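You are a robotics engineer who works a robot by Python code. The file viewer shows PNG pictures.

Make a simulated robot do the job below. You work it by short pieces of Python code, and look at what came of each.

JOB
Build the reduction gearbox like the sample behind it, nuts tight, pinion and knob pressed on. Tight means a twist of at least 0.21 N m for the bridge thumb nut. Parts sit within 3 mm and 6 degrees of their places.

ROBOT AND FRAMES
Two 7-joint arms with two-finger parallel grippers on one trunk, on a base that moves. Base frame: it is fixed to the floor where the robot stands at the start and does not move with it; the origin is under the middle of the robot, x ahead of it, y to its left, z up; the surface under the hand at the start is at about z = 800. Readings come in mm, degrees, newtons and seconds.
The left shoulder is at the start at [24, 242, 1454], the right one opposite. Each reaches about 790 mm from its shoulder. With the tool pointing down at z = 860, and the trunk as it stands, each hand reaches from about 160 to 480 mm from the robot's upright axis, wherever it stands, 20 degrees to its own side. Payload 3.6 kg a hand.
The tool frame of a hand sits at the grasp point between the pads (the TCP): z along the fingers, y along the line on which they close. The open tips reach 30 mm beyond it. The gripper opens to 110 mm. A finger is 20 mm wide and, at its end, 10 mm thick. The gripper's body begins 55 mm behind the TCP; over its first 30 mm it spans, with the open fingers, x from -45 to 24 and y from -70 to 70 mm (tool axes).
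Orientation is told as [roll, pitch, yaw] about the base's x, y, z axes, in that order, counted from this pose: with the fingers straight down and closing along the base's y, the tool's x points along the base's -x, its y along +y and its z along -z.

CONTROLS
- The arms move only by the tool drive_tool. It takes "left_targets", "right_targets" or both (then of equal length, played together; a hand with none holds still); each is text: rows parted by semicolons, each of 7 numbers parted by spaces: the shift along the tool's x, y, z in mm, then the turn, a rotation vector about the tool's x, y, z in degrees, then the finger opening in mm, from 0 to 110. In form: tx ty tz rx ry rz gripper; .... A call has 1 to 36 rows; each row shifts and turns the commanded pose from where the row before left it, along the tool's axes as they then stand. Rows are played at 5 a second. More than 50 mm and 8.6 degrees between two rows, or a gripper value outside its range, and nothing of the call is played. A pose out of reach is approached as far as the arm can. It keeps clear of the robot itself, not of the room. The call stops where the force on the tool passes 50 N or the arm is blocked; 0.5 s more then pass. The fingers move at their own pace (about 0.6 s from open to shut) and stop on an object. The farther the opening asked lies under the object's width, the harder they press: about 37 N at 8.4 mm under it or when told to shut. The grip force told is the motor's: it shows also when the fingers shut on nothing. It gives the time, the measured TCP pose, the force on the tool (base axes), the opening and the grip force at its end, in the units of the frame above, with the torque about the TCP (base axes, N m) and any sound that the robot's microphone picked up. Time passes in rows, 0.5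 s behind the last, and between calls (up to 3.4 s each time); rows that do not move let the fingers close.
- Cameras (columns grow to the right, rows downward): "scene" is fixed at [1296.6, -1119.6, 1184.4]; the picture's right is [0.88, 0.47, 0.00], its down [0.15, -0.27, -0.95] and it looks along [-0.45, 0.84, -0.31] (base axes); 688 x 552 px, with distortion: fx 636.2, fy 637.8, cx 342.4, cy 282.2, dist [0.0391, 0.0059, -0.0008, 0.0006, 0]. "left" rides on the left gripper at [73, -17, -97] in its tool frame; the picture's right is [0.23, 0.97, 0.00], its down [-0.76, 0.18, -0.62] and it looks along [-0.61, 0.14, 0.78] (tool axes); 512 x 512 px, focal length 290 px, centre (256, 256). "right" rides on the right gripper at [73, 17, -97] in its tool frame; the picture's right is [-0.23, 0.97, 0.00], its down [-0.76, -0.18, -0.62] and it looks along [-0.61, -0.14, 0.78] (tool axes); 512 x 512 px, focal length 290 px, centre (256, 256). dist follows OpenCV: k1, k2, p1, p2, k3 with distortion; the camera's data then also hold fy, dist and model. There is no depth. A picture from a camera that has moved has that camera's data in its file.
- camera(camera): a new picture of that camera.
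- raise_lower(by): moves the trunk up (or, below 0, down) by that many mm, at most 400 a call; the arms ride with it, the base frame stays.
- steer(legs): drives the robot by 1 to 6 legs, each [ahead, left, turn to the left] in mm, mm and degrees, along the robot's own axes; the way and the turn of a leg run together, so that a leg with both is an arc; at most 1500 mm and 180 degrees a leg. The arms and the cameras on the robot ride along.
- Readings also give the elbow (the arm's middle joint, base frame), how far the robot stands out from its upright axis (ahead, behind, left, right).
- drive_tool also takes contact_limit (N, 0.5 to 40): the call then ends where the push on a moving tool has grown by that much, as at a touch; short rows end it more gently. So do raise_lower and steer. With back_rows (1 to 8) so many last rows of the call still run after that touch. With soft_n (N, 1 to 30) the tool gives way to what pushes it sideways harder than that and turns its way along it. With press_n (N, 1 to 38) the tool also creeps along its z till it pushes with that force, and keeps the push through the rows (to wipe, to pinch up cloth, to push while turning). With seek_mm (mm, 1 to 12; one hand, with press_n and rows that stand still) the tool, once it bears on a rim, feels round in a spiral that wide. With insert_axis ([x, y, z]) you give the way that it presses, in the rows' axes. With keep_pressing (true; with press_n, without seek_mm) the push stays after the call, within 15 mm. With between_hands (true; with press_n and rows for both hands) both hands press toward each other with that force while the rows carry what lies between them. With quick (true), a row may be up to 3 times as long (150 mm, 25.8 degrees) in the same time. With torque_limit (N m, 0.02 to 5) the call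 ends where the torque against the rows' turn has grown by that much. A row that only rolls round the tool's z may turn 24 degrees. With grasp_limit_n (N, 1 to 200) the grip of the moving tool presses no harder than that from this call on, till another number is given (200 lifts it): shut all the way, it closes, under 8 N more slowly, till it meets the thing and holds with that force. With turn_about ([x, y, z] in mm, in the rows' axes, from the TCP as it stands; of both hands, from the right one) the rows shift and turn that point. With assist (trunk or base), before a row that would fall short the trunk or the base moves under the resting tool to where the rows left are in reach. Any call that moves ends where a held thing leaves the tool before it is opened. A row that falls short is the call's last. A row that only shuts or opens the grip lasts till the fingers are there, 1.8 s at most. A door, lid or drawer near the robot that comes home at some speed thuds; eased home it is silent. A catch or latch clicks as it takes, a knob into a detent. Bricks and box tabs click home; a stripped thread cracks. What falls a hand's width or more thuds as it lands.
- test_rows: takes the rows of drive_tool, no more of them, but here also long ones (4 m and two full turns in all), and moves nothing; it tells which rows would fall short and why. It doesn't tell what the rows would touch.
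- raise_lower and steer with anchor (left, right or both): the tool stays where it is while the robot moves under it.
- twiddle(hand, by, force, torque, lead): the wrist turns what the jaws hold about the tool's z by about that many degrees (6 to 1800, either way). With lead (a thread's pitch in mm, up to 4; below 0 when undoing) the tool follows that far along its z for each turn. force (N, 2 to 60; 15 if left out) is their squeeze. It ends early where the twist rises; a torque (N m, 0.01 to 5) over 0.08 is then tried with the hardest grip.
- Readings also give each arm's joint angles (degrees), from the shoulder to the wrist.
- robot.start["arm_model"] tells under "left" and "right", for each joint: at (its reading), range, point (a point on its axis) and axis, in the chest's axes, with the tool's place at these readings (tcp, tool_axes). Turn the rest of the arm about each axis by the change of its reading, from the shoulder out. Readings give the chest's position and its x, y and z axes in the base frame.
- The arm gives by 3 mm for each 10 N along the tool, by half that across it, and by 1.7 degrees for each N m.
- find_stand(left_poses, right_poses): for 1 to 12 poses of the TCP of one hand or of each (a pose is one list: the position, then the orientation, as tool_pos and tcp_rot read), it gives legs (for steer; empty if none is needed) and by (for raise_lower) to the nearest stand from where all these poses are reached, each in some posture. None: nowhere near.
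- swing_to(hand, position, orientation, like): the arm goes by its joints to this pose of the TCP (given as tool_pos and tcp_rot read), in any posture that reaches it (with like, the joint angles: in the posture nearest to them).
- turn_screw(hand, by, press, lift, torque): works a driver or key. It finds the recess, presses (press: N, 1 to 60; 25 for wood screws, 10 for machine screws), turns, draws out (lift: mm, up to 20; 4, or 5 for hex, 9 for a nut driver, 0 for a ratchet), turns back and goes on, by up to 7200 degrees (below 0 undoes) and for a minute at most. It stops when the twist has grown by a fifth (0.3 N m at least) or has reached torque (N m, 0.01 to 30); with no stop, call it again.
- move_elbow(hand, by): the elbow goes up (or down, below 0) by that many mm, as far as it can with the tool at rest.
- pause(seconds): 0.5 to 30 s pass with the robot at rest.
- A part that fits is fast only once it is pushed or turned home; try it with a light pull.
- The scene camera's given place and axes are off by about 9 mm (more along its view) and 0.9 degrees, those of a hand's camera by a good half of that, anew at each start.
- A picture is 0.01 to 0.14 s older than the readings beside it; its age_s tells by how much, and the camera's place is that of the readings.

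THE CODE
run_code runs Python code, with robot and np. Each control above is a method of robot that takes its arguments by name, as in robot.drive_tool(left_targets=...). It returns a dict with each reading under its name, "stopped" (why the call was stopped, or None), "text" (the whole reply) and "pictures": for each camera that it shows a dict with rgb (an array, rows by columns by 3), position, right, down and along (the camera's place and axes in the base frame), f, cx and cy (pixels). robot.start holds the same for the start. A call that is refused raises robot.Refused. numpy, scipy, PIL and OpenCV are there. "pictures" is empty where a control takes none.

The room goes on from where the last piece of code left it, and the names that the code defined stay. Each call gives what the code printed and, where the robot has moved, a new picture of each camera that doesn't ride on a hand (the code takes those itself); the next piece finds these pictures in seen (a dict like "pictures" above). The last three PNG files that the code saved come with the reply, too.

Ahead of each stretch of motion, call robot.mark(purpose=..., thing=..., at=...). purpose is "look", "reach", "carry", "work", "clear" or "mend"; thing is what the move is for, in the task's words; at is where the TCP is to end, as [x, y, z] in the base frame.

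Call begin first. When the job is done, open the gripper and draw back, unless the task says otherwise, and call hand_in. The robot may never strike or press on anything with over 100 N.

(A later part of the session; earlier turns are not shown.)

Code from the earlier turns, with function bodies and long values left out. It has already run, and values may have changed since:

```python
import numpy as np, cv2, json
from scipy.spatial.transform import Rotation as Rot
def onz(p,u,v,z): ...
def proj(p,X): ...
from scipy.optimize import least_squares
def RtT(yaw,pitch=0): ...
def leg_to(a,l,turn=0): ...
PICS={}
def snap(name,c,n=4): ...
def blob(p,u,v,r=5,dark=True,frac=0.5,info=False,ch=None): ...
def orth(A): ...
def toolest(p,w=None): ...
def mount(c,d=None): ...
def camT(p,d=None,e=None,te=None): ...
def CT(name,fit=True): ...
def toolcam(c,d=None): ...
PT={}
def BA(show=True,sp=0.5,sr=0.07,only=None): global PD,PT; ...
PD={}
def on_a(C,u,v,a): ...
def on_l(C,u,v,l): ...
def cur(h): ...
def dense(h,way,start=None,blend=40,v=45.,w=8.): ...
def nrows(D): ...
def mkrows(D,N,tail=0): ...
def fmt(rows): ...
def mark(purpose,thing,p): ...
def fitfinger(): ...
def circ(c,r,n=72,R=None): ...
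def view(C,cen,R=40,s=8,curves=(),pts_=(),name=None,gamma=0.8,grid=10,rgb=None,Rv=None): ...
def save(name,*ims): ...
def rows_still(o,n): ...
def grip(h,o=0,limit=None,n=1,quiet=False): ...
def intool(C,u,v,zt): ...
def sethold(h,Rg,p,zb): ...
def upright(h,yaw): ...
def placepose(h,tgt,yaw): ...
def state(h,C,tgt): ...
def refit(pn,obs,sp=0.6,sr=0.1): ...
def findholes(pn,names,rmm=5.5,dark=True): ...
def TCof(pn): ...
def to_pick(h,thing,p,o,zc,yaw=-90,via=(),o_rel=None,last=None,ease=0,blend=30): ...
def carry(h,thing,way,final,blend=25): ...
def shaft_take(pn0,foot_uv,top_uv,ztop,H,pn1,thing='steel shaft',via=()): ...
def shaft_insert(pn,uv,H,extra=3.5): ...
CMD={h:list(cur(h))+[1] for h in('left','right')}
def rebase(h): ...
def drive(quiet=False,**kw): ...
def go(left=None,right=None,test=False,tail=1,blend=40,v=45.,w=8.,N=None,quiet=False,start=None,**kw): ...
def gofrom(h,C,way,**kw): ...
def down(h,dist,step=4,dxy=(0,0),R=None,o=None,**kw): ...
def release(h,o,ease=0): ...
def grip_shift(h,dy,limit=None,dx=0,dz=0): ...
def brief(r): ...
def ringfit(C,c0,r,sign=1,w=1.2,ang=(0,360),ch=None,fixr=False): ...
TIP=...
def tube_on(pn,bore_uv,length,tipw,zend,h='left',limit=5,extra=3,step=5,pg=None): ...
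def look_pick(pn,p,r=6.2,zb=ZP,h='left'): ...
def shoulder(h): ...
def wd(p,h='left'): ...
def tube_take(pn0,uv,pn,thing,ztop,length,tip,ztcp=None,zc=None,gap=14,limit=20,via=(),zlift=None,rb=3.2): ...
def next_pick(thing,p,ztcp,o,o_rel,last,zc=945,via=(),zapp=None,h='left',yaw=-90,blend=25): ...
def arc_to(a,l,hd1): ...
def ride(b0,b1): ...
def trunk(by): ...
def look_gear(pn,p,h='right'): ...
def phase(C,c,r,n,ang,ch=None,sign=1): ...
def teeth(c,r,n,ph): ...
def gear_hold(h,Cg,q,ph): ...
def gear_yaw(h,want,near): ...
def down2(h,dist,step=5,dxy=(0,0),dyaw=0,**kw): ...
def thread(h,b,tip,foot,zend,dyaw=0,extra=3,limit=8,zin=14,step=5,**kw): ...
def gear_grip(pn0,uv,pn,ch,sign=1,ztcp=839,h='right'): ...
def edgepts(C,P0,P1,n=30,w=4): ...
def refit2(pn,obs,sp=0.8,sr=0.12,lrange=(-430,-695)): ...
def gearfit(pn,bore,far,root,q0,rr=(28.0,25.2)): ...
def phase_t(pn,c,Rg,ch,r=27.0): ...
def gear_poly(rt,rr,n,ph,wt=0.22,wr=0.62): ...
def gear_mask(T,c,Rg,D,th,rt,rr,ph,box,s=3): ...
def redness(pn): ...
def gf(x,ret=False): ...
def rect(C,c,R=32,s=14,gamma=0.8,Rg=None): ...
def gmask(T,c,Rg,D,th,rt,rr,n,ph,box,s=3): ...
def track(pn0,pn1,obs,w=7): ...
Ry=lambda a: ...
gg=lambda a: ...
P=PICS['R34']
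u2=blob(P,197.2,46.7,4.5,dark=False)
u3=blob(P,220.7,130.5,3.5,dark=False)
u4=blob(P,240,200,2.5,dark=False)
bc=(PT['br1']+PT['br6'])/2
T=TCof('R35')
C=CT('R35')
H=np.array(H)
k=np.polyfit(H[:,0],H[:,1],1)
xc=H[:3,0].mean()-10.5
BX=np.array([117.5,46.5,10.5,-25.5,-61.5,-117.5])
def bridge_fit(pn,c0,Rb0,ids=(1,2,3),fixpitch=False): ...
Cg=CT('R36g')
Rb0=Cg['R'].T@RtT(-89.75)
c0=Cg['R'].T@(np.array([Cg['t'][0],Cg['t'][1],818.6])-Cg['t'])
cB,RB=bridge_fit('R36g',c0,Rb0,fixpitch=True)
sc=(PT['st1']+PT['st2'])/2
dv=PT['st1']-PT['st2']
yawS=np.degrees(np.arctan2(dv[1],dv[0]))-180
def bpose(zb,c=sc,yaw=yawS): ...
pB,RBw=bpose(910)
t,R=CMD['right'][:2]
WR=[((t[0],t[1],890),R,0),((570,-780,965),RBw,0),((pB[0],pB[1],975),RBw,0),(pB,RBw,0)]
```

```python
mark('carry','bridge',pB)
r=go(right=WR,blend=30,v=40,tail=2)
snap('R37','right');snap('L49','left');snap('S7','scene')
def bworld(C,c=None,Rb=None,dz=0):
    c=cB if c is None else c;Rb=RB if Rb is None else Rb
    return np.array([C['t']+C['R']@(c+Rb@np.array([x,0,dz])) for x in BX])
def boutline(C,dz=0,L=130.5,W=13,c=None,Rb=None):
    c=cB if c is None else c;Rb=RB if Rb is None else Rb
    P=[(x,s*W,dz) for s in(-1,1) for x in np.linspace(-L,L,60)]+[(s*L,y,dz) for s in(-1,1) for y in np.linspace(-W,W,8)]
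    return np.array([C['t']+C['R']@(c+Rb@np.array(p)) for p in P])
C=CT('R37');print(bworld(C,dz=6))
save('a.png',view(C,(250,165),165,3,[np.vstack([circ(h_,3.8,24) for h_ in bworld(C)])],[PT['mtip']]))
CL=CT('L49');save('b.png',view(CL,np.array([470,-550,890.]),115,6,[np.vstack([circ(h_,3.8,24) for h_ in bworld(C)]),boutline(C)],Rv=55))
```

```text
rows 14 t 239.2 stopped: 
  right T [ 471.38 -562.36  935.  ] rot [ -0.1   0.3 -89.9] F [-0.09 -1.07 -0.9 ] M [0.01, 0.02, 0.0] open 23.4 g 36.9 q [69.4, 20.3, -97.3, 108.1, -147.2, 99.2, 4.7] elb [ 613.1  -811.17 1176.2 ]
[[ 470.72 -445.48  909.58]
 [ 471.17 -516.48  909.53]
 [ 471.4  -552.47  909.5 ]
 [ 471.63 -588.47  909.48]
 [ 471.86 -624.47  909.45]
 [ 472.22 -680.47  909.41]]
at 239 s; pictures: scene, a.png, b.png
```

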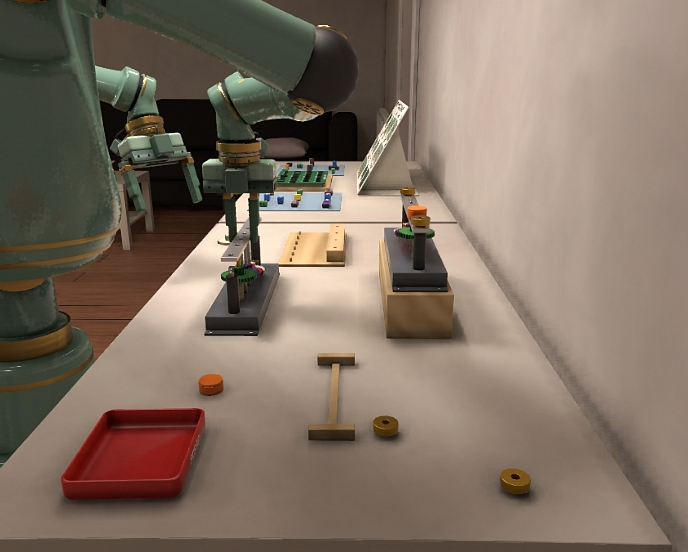

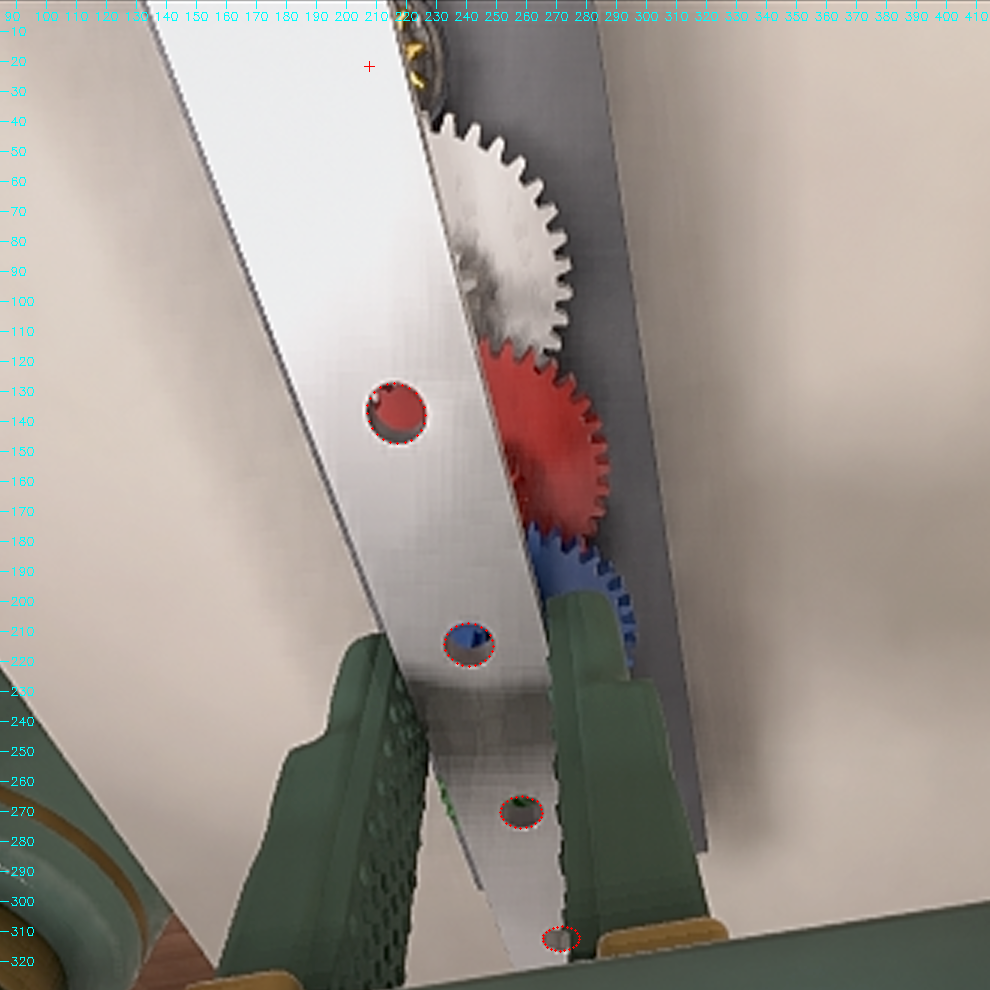

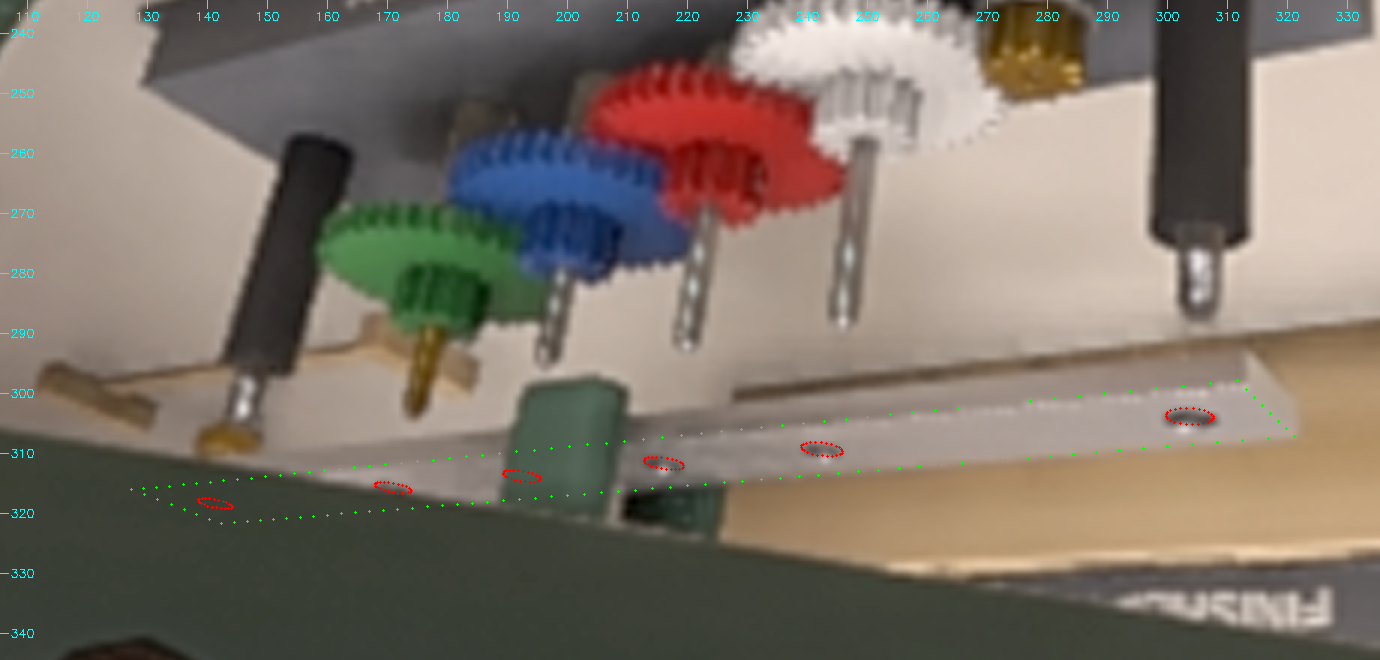

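```python
def patchobs(pn0,pn1,X,R=7,S=3,s=6,ch=None):
    """pixel in pn1 of the level patch about X as it is in pn0"""
    C0=CT(pn0);C1=CT(pn1,False);X=np.array(X,float)
    a=rect(C0,X,R,s,1).astype(np.float32);b=rect(C1,X,R+S,s,1).astype(np.float32)
    m=cv2.matchTemplate(b,a,cv2.TM_CCOEFF_NORMED);j,i=np.unravel_index(m.argmax(),m.shape)
    sub=lambda l,c,r_:(l-r_)/(2*(l-2*c+r_))
    di=sub(*m[j,i-1:i+2]) if 0<i<m.shape[1]-1 else 0;dj=sub(*m[j-1:j+2,i]) if 0<j<m.shape[0]-1 else 0
    d=np.array([(i+di)/s-S,-((j+dj)/s-S),0]);print('patch',X,d[:2],round(float(m.max()),2));return (X,tuple(proj(C1,X+d)))
PATCH=[('R28',(491,-499,841.7)),('R28',(496,-515,841.7)),('R28',(494,-539,850.7)),('R28',(497,-556,850.7))]
C=CT('R37')
ob=[patchobs(p0,'R37',X,6,2.3) for p0,X in PATCH]
ut=blob(PICS['R37'],209.6,132,2.2,dark=False);print(ut,proj(C,PT['t1']))
save('a.png',view(C,(320,283),12,16,[],[PT['bc4']]),view(C,(245,295),12,16,[],[PT['bc3']]),view(C,(215,137),14,16,[],[PT['t1']]))
C=refit2('R37',ob+[('bc4',(320.3,283.7))]);Hh=bworld(C,dz=6);print(Hh);print(proj(C,PT['t1']),proj(C,PT['bc3']))
print(np.round(Hh[:,:2]-np.array([PT['st1'],TIP[1],TIP[2],TIP[3],TIP[4],PT['st2']])[:,:2],2))
CL=CT('L49');PL=PICS['L49']
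save('b.png',view(CL,(305,292),22,16,[circ(PT['st1']-[0,0,2],4),circ(bworld(C)[0],4.75)],[PT['st1']]),view(CL,(245,298),22,16,[circ(bworld(C)[1],3.8)],[TIP[1]]))
```

```text
patch [ 491.  -499.   841.7] [0.1  0.41] 0.98
patch [ 496.  -515.   841.7] [0.06 0.55] 0.98
patch [ 494.  -539.   850.7] [0.22 0.62] 0.94
patch [ 497.  -556.   850.7] [0.12 0.74] 0.93
(208.6626311188811, 131.2093697968698) [214.72 117.31]
R37 pose corr [0.44, -0.69, 1.97, 0.35, 0.53, -0.01] res px [0.7, 0.2, 0.6, 0.1, 0.2, -0.2, 0.3, -0.2, 0.4, -1.3] edges [19, 25]
[[ 470.96 -446.01  912.28]
 [ 471.39 -517.01  911.79]
 [ 471.61 -553.    911.54]
 [ 471.83 -589.    911.29]
 [ 472.05 -625.    911.04]
 [ 472.39 -681.    910.65]]
[214.89 115.11] [244.42 295.6 ]
[[ 0.44 -1.58]
 [ 2.59 -3.46]
 [ 0.81 -2.05]
 [ 1.46 -2.47]
 [ 0.86 -3.32]
 [ 1.38 -1.7 ]]
at 239 s; pictures: a.png, b.png
```

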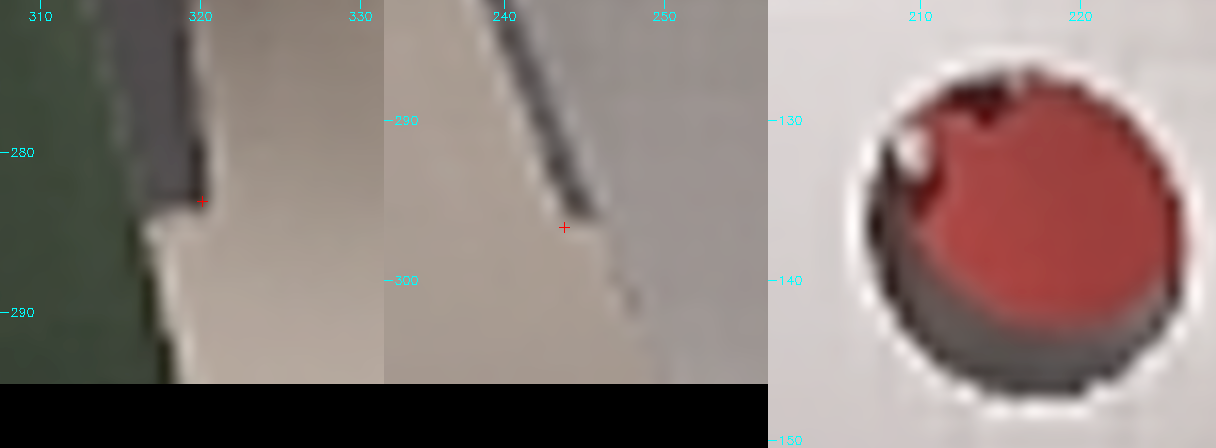

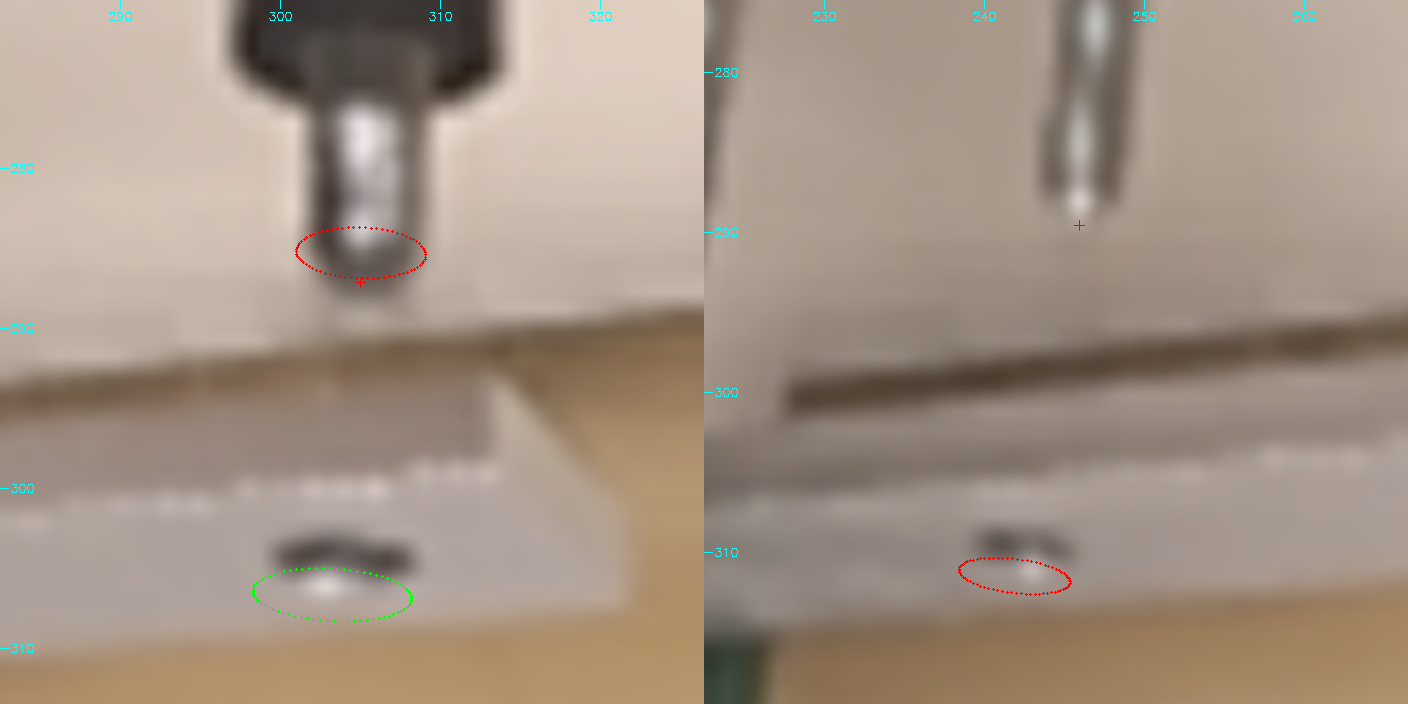

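```python
def refit3(pn,obs,sp=0.8,sr=0.1,lrange=(-470,-690),edges=(510.5,)):
    p=PICS[pn];te=toolest(p);C=camT(p);L=[]
    for a_ in edges:
        E=edgepts(C,(a_,lrange[0],825.3),(a_,lrange[1],825.3),60)
        if len(E)>3:
            A=np.array([onz(C,*e,825.3)[0] for e in E]);m=(np.abs(A-a_)<2.5)
            if m.sum()>3:
                m&=np.abs(A-np.median(A[m]))<0.7
                if m.sum()>3: L.append((a_,E[m]))
    def f(e):
        C=camT(p,None,e,te);r=[(proj(C,PT[n] if isinstance(n,str) else n)-uv)/0.3 for n,uv in obs]
        for a_,E in L: r.append(np.array([onz(C,*x,825.3)[0]-a_ for x in E])/0.15/np.sqrt(len(E)/2))
        return np.concatenate(r+[e/([sp]*3+[sr]*3)])
    s=least_squares(f,np.zeros(6),loss='soft_l1',f_scale=2.);PD[pn]=s.x
    print(pn,'pose corr',np.round(s.x,2).tolist(),'res px',np.round(s.fun[:2*len(obs)]*0.3,1).tolist(),'edges',[len(E) for _,E in L]);return CT(pn)
TG=lambda:np.array([PT['st1'],TIP[1],TIP[2],TIP[3],TIP[4],PT['st2']])
C=refit3('R37',ob+[('bc4',(320.3,283.7))]);Hh=bworld(C,dz=6);print(np.c_[Hh,Hh[:,:2]-TG()[:,:2]])
for pn in('R28','R34','R31','R37'):
    C_=CT(pn);E=edgepts(C_,(510.5,-470,825.3),(510.5,-690,825.3),60);A=np.array([onz(C_,*e,825.3) for e in E]);m=np.abs(A[:,0]-510.5)<1.5;k=np.polyfit(A[m,1]+560,A[m,0],1);print(pn,m.sum(),np.degrees(k[0]),k[1],A[m,1].min(),A[m,1].max())
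Cs=CT('S7');save('a.png',view(Cs,np.array([470.8,-620,900.]),32,14,[np.vstack([circ(h_,3.8,16) for h_ in bworld(C)]),boutline(C)],[PT['st2']],Rv=36))
save('b.png',view(CL,(305,292),22,16,[circ(PT['st1']-[0,0,2],4),circ(bworld(C)[0],4.75)],[PT['st1']]),view(CL,(245,298),22,16,[circ(bworld(C)[1],3.8)],[TIP[1]]))
```

```text
R37 pose corr [-0.18, -0.71, -0.42, 0.1, 0.05, -0.08] res px [0.1, -0.3, 0.2, -0.0, 0.1, 0.2, 0.3, 0.4, 0.4, -0.6] edges [30]
[[ 470.69 -446.14  909.35    0.17   -1.71]
 [ 471.03 -517.14  909.19    2.23   -3.59]
 [ 471.21 -553.14  909.1     0.41   -2.19]
 [ 471.39 -589.14  909.01    1.02   -2.61]
 [ 471.56 -625.14  908.93    0.38   -3.46]
 [ 471.84 -681.14  908.79    0.82   -1.83]]
R28 3 0.9127668588331368 510.7468873280049 -559.5187845543645 -552.0736123858843
R34 16 -0.06745432015821604 510.5750665024936 -641.5299504563798 -581.8696645609709
R31 10 -0.12734819766805175 510.5170959905058 -690.0178015368676 -581.8803757236378
R37 32 -0.07799228293140457 510.64759165440717 -690.0176732488387 -511.0218164361742
at 239 s; pictures: a.png, b.png
```

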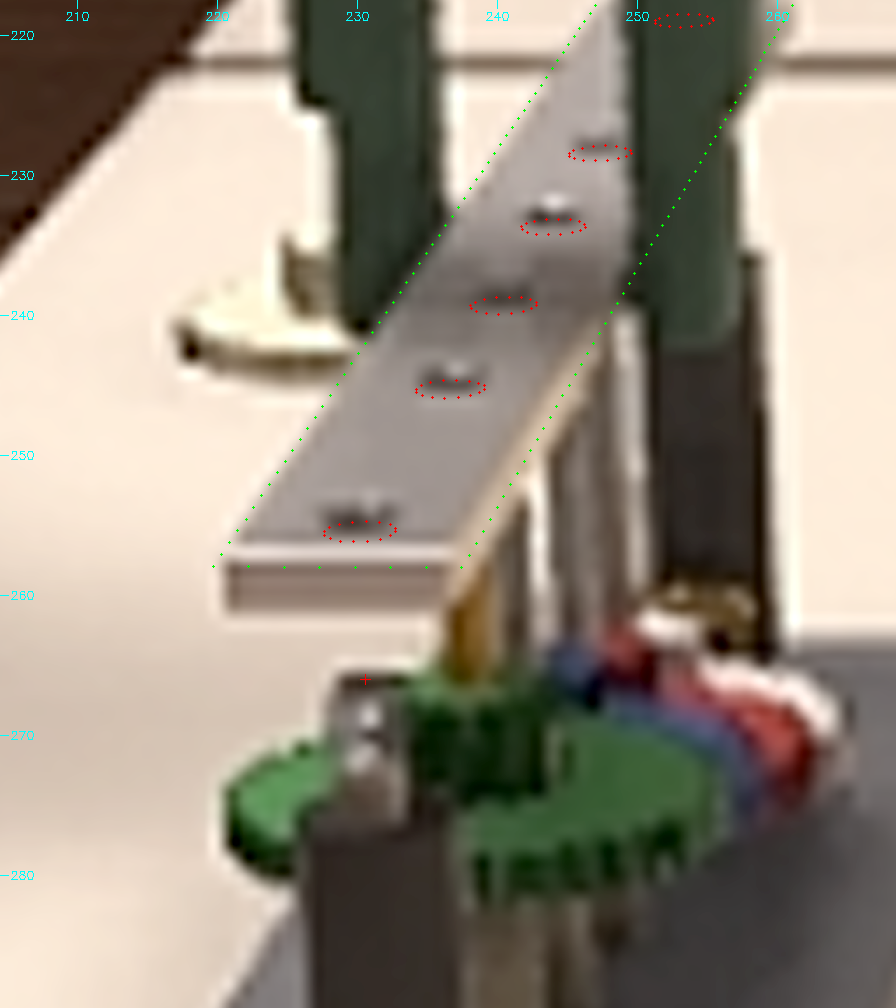

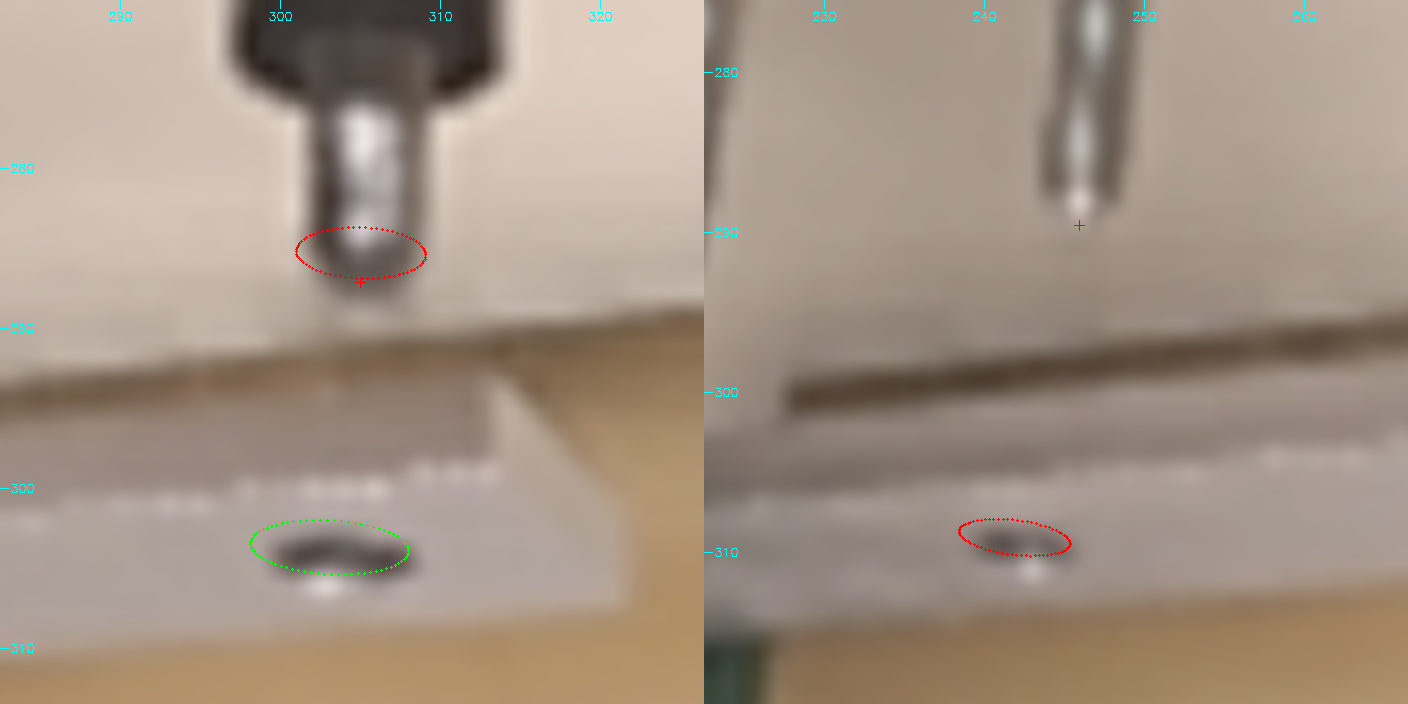

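```python
r=down2('right',6,3,dxy=(-0.85,1.7),dyaw=-0.16)
def bcheck(n):
    global C,CL,Cs
    rn,ln,sn='R%d'%n,'L%d'%(n+12),'S%d'%(n-30)
    snap(rn,'right');snap(ln,'left');snap(sn,'scene')
    print('in hand');c_,R_=bridge_fit(rn,cB,RB)
    ob=[patchobs(p0,rn,X,6,2.3) for p0,X in PATCH]+track('R37',rn,[('bc4',(320.3,283.7))],3)
    C=refit3(rn,ob);Hh=bworld(C,dz=6);print(np.c_[Hh,Hh[:,:2]-TG()[:,:2]])
    CL=CT(ln);Cs=CT(sn);Ht=bworld(C)
    save('a.png',view(Cs,np.array([470.8,-640,895.]),26,14,[np.vstack([circ(h_,3.8,16) for h_ in Ht])],[PT['st2']],Rv=26),view(C,(235,190),90,4,[np.vstack([circ(h_,3.8,24) for h_ in Ht])],TG()[1:4]))
    save('b.png',view(CL,np.array([470,-540,893.]),95,9,[np.vstack([circ(h_,3.8,12) for h_ in Ht])],TG(),Rv=30))
    save('c.png',view(CL,(305,288),20,16,[circ(PT['st1']-[0,0,2],4),circ(Ht[0],4.75)],[PT['st1']]),view(CL,(245,295),20,16,[circ(Ht[1],3.8)],[TIP[1]]))
bcheck(38)
```

```text
t 240.3 stopped: 
  right T [ 471.61 -561.69  930.4 ] rot [ -0.1   0.2 -90.5] F [ 0.18 -0.54 -0.9 ] M [0.0, 0.01, 0.02] open 23.4 g 36.6 q [68.7, 19.8, -97.5, 107.0, -147.5, 98.7, 5.1] elb [ 611.27 -809.69 1172.1 ]
in hand
1 (array([46.36, -0.18, 19.47]), 3.95, 0.05, 48)
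2 (array([10.35,  0.04, 19.33]), 3.91, 0.07, 48)
3 (array([-25.65,   0.27,  19.19]), 3.87, 0.08, 48)
fit [ 0.07  0.06 -0.02  0.01 -0.02] res [ 0.    0.02 -0.   -0.03  0.    0.01 -0.04  0.01]
patch [ 491.  -499.   841.7] [-0.08 -1.01] 0.98
patch [ 496.  -515.   841.7] [-0.11 -0.98] 0.98
patch [ 494.  -539.   850.7] [ 0.18 -0.93] 0.9
patch [ 497.  -556.   850.7] [ 0.02 -1.12] 0.93
R38 pose corr [-0.05, 0.53, -1.4, 0.17, 0.05, -0.07] res px [0.1, -0.4, 0.3, -0.1, -0.1, 0.4, 0.2, 0.2, 0.4, -1.0] edges [25]
[[ 471.37 -443.9   904.16    0.86    0.53]
 [ 471.09 -514.9   903.99    2.29   -1.35]
 [ 470.94 -550.9   903.9     0.14    0.05]
 [ 470.79 -586.9   903.81    0.42   -0.37]
 [ 470.65 -622.9   903.72   -0.54   -1.23]
 [ 470.42 -678.9   903.59   -0.6     0.4 ]]
at 240 s; pictures: scene, a.png, b.png, c.png
```

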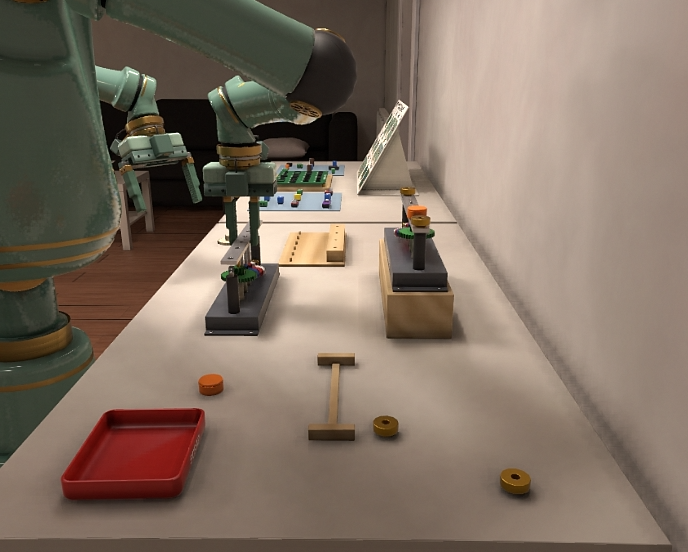

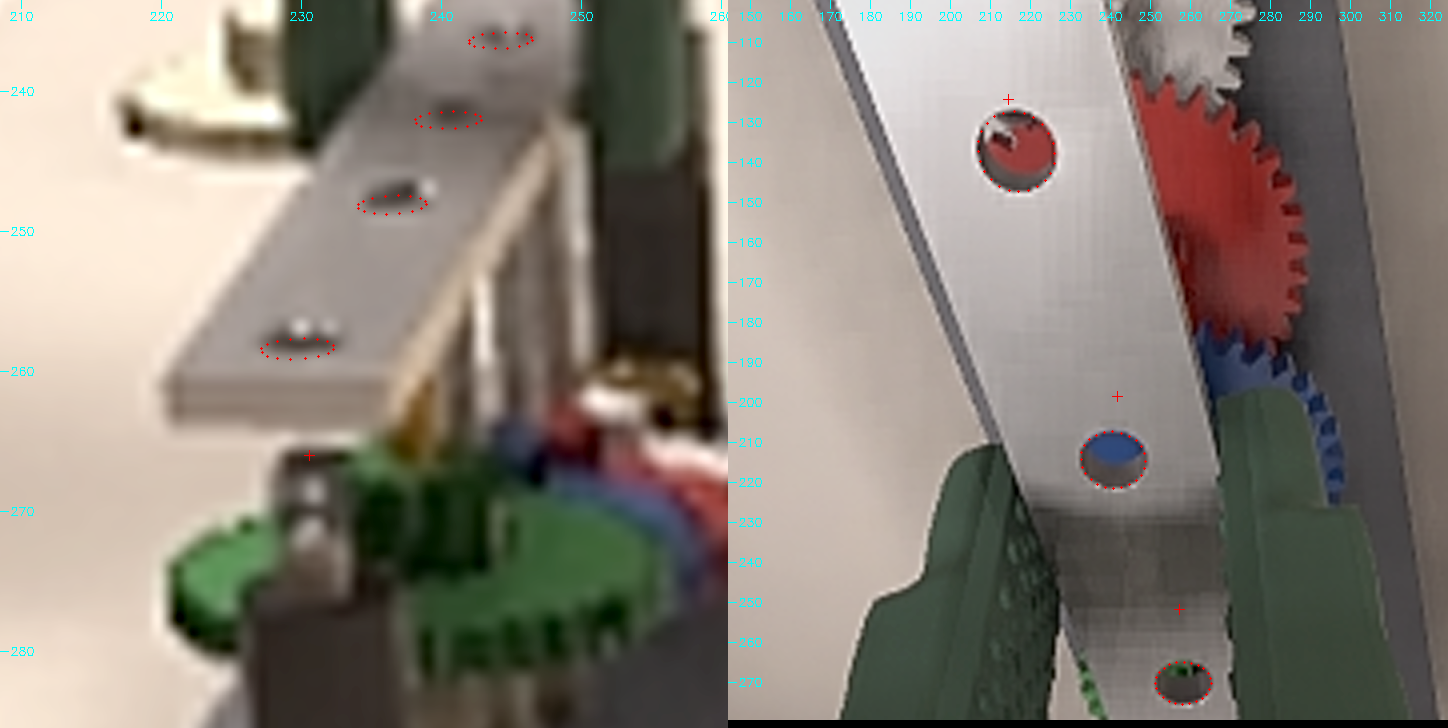

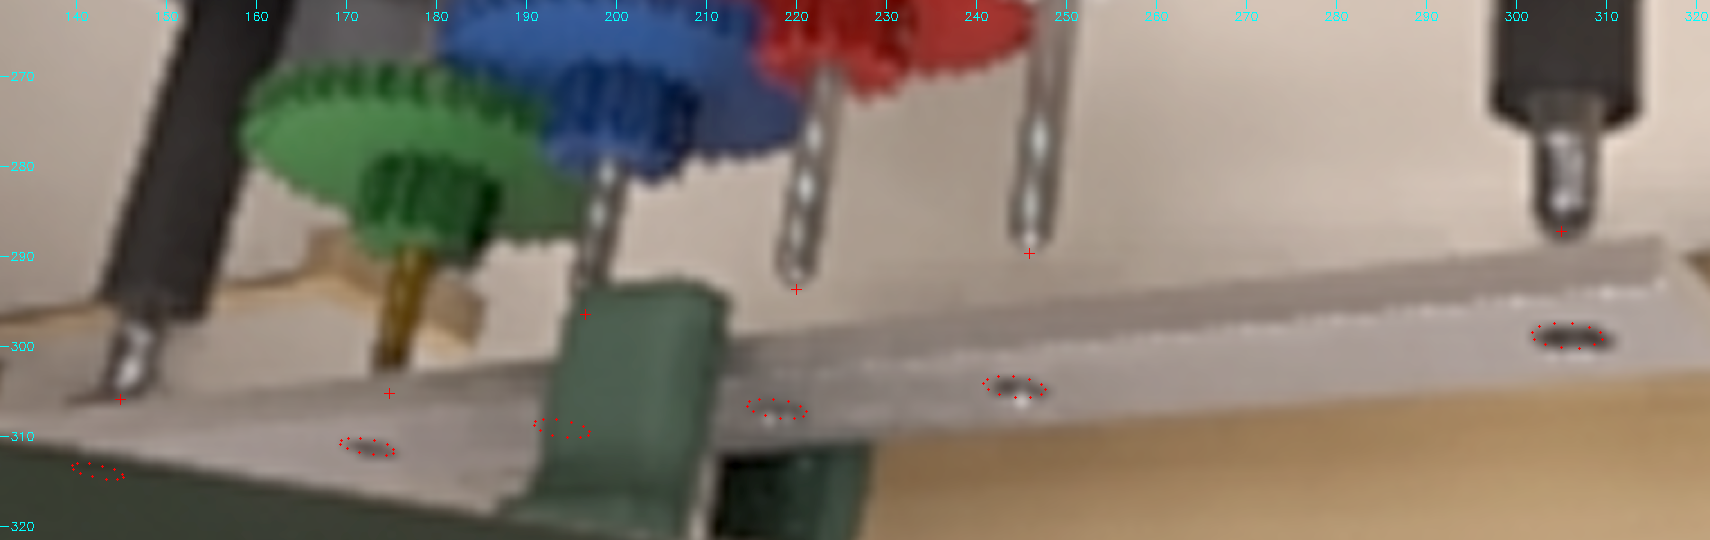

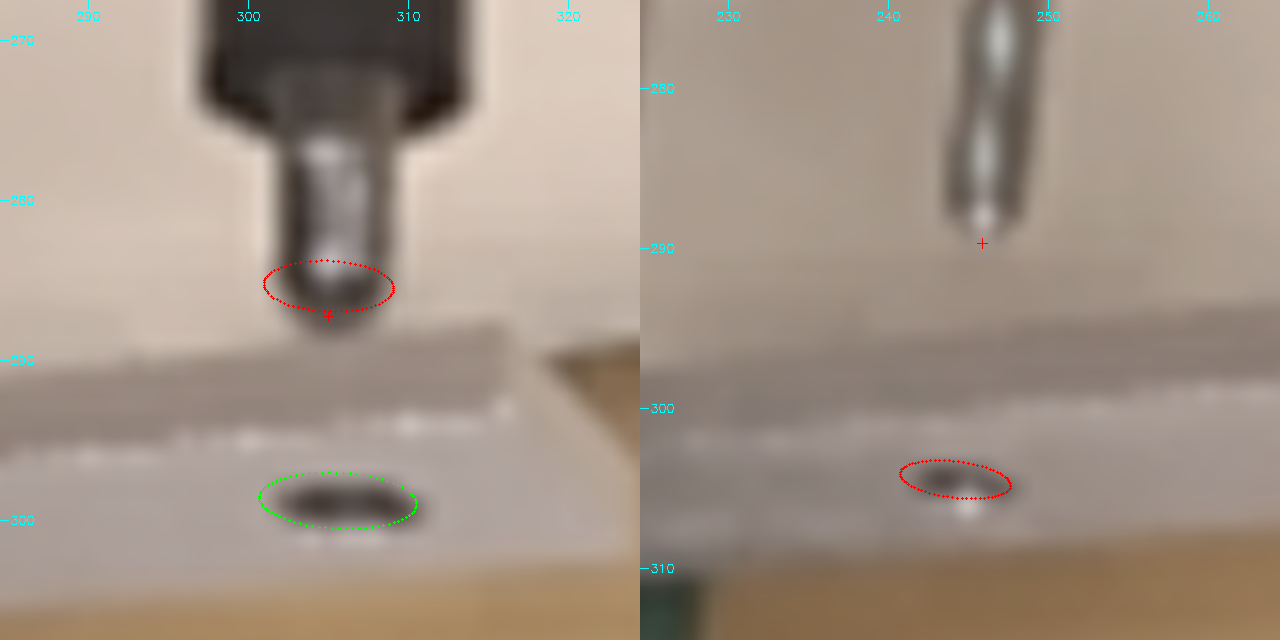

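```python
r=down2('right',4,2,dxy=(-0.5,-0.3),dyaw=0.25,contact_limit=3)
bcheck(39)
```

```text
t 241.3 stopped: 
  right T [ 469.82 -561.47  926.2 ] rot [ -0.2   0.2 -90. ] F [ 0.81  0.04 -0.3 ] M [0.03, -0.04, 0.01] open 23.4 g 36.7 q [68.4, 19.7, -97.8, 106.6, -147.7, 98.2, 4.7] elb [ 609.48 -811.48 1169.8 ]
in hand
1 (array([46.37, -0.18, 19.47]), 3.95, 0.05, 48)
2 (array([10.34,  0.04, 19.33]), 3.91, 0.06, 48)
3 (array([-25.65,   0.26,  19.19]), 3.87, 0.06, 48)
fit [ 0.09  0.06 -0.05  0.01 -0.01] res [-0.01  0.05  0.02 -0.1  -0.02  0.03 -0.1   0.01]
patch [ 491.  -499.   841.7] [-0.13 -0.31] 0.98
patch [ 496.  -515.   841.7] [-0.16 -0.21] 0.98
patch [ 494.  -539.   850.7] [ 0.19 -0.03] 0.85
patch [ 497.  -556.   850.7] [ 0.03 -0.19] 0.92
R39 pose corr [-0.03, -0.08, -0.74, 0.16, 0.03, -0.08] res px [0.2, -0.4, 0.3, -0.1, -0.2, 0.5, 0.1, 0.3, 0.4, -0.9] edges [27]
[[ 469.76 -444.52  899.79   -0.75   -0.09]
 [ 470.07 -515.52  899.7     1.27   -1.97]
 [ 470.23 -551.52  899.65   -0.57   -0.57]
 [ 470.39 -587.52  899.61    0.02   -0.99]
 [ 470.55 -623.52  899.56   -0.63   -1.84]
 [ 470.8  -679.52  899.48   -0.21   -0.22]]
at 241 s; pictures: scene, a.png, b.png, c.png
```

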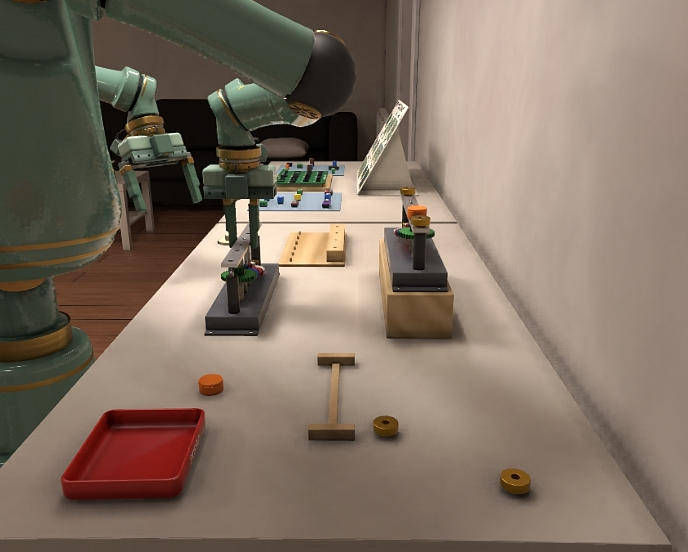

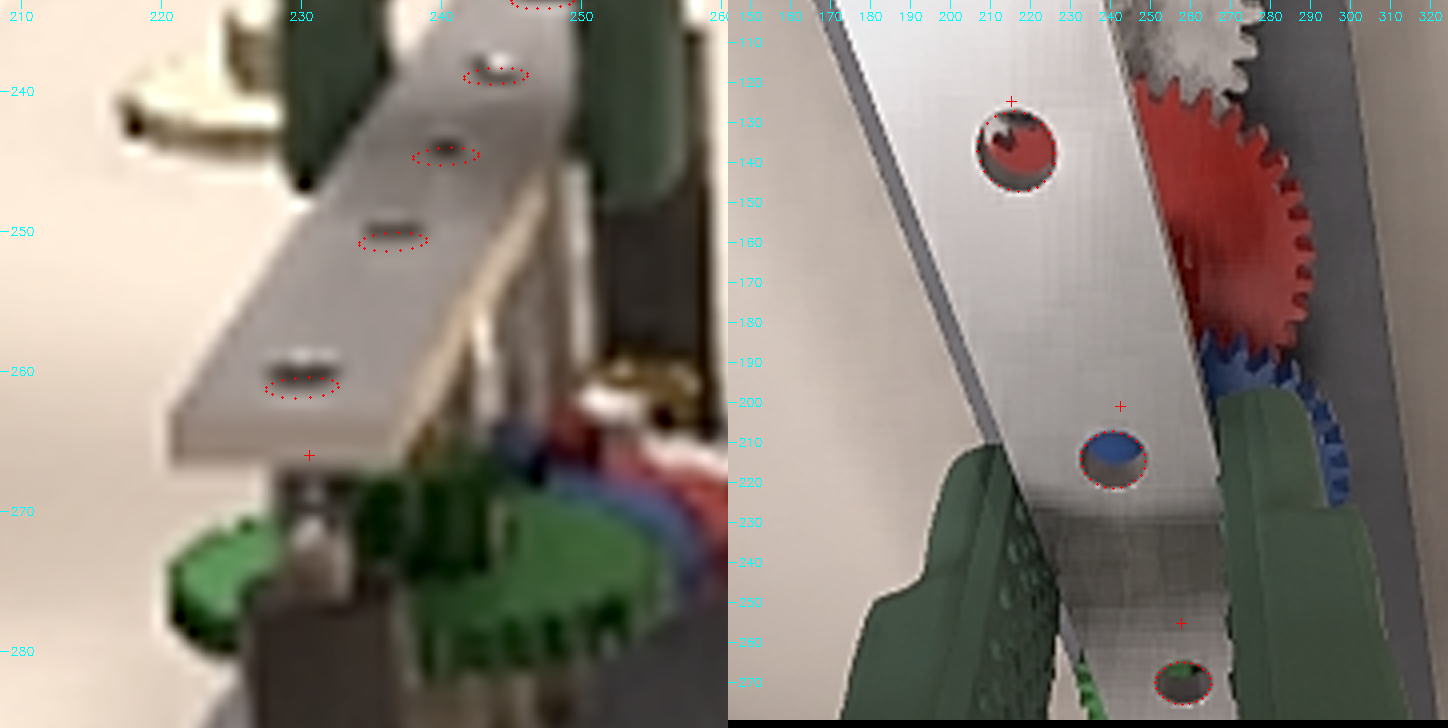

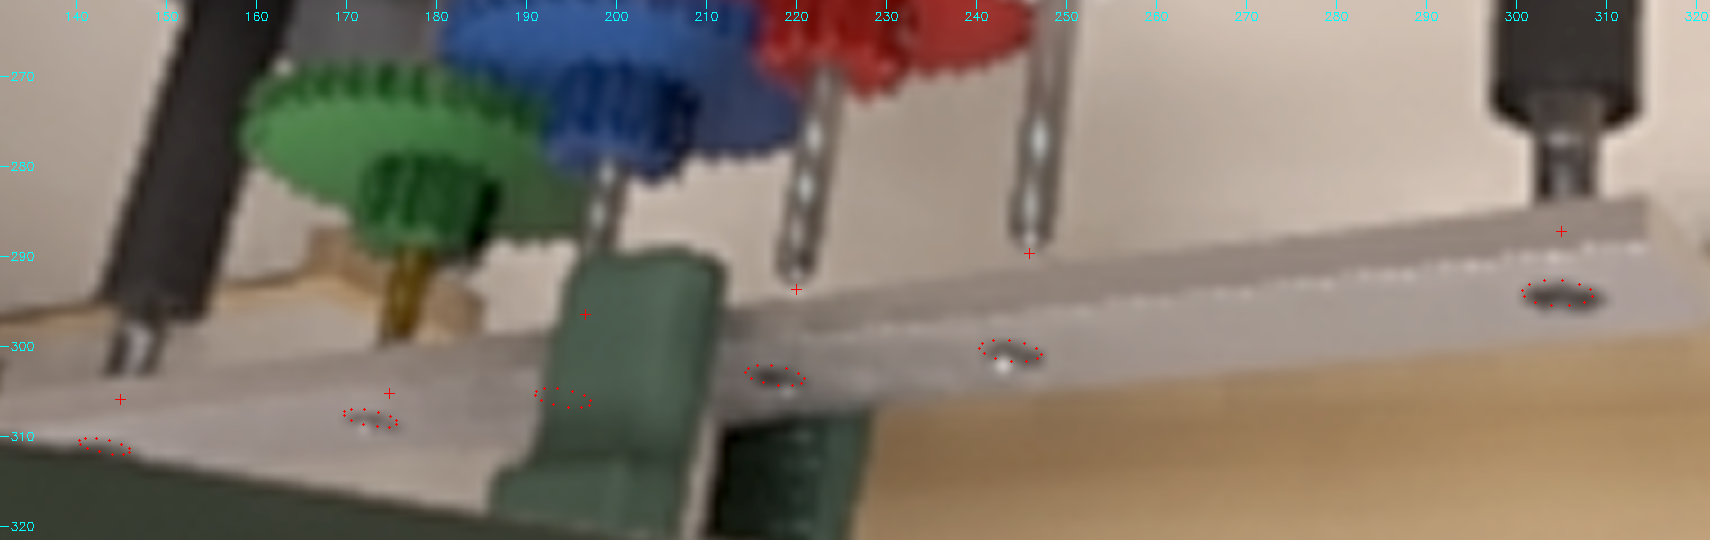

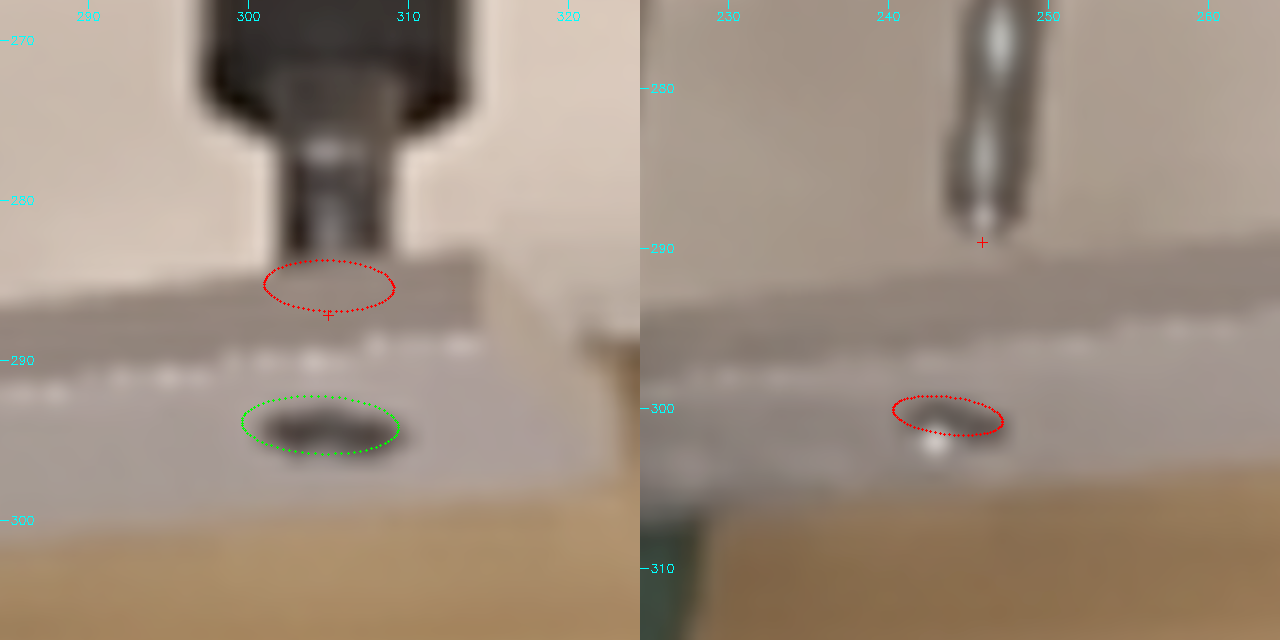

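```python
mark('carry','bridge',(470.4,-561.3,910.7))
r=down2('right',15.5,2,dxy=(0.0,0.4),contact_limit=3)
bcheck(40)
```

```text
t 242.7 stopped: stopped in row 5 (right hand): the force on the tool changed by as much as was asked; the 
  right T [ 469.73 -559.86  924.9 ] rot [ -0.2   0.2 -90. ] F [-0.45 -1.12 -0.8 ] M [0.03, 0.02, 0.02] open 23.4 g 36.8 q [68.1, 19.5, -97.9, 106.1, -147.8, 97.8, 4.7] elb [ 608.46 -806.15 1168.6 ]
in hand
1 (array([46.36, -0.16, 19.47]), 3.95, 0.09, 48)
2 (array([10.34,  0.04, 19.33]), 3.91, 0.11, 48)
3 (array([-25.64,   0.28,  19.19]), 3.87, 0.06, 48)
fit [ 0.08  0.07 -0.03  0.04 -0.  ] res [-0.05  0.05  0.13 -0.1  -0.08  0.05 -0.05  0.04]
patch [ 491.  -499.   841.7] [-0.52  0.86] 0.98
patch [ 496.  -515.   841.7] [-0.51  0.9 ] 0.98
patch [ 494.  -539.   850.7] [-0.24  0.84] 0.86
patch [ 497.  -556.   850.7] [-0.33  0.61] 0.9
R40 pose corr [0.35, -1.25, -1.51, 0.14, 0.03, -0.07] res px [0.2, -0.3, 0.3, 0.0, -0.1, 0.4, 0.1, 0.2, 0.2, -1.2] edges [31]
[[ 469.57 -443.65  897.26   -0.94    0.78]
 [ 469.87 -514.65  897.14    1.07   -1.1 ]
 [ 470.02 -550.65  897.07   -0.78    0.3 ]
 [ 470.17 -586.65  897.01   -0.2    -0.12]
 [ 470.33 -622.65  896.95   -0.86   -0.97]
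 [ 470.56 -678.65  896.85   -0.45    0.65]]
at 243 s; pictures: scene, a.png, b.png, c.png
```

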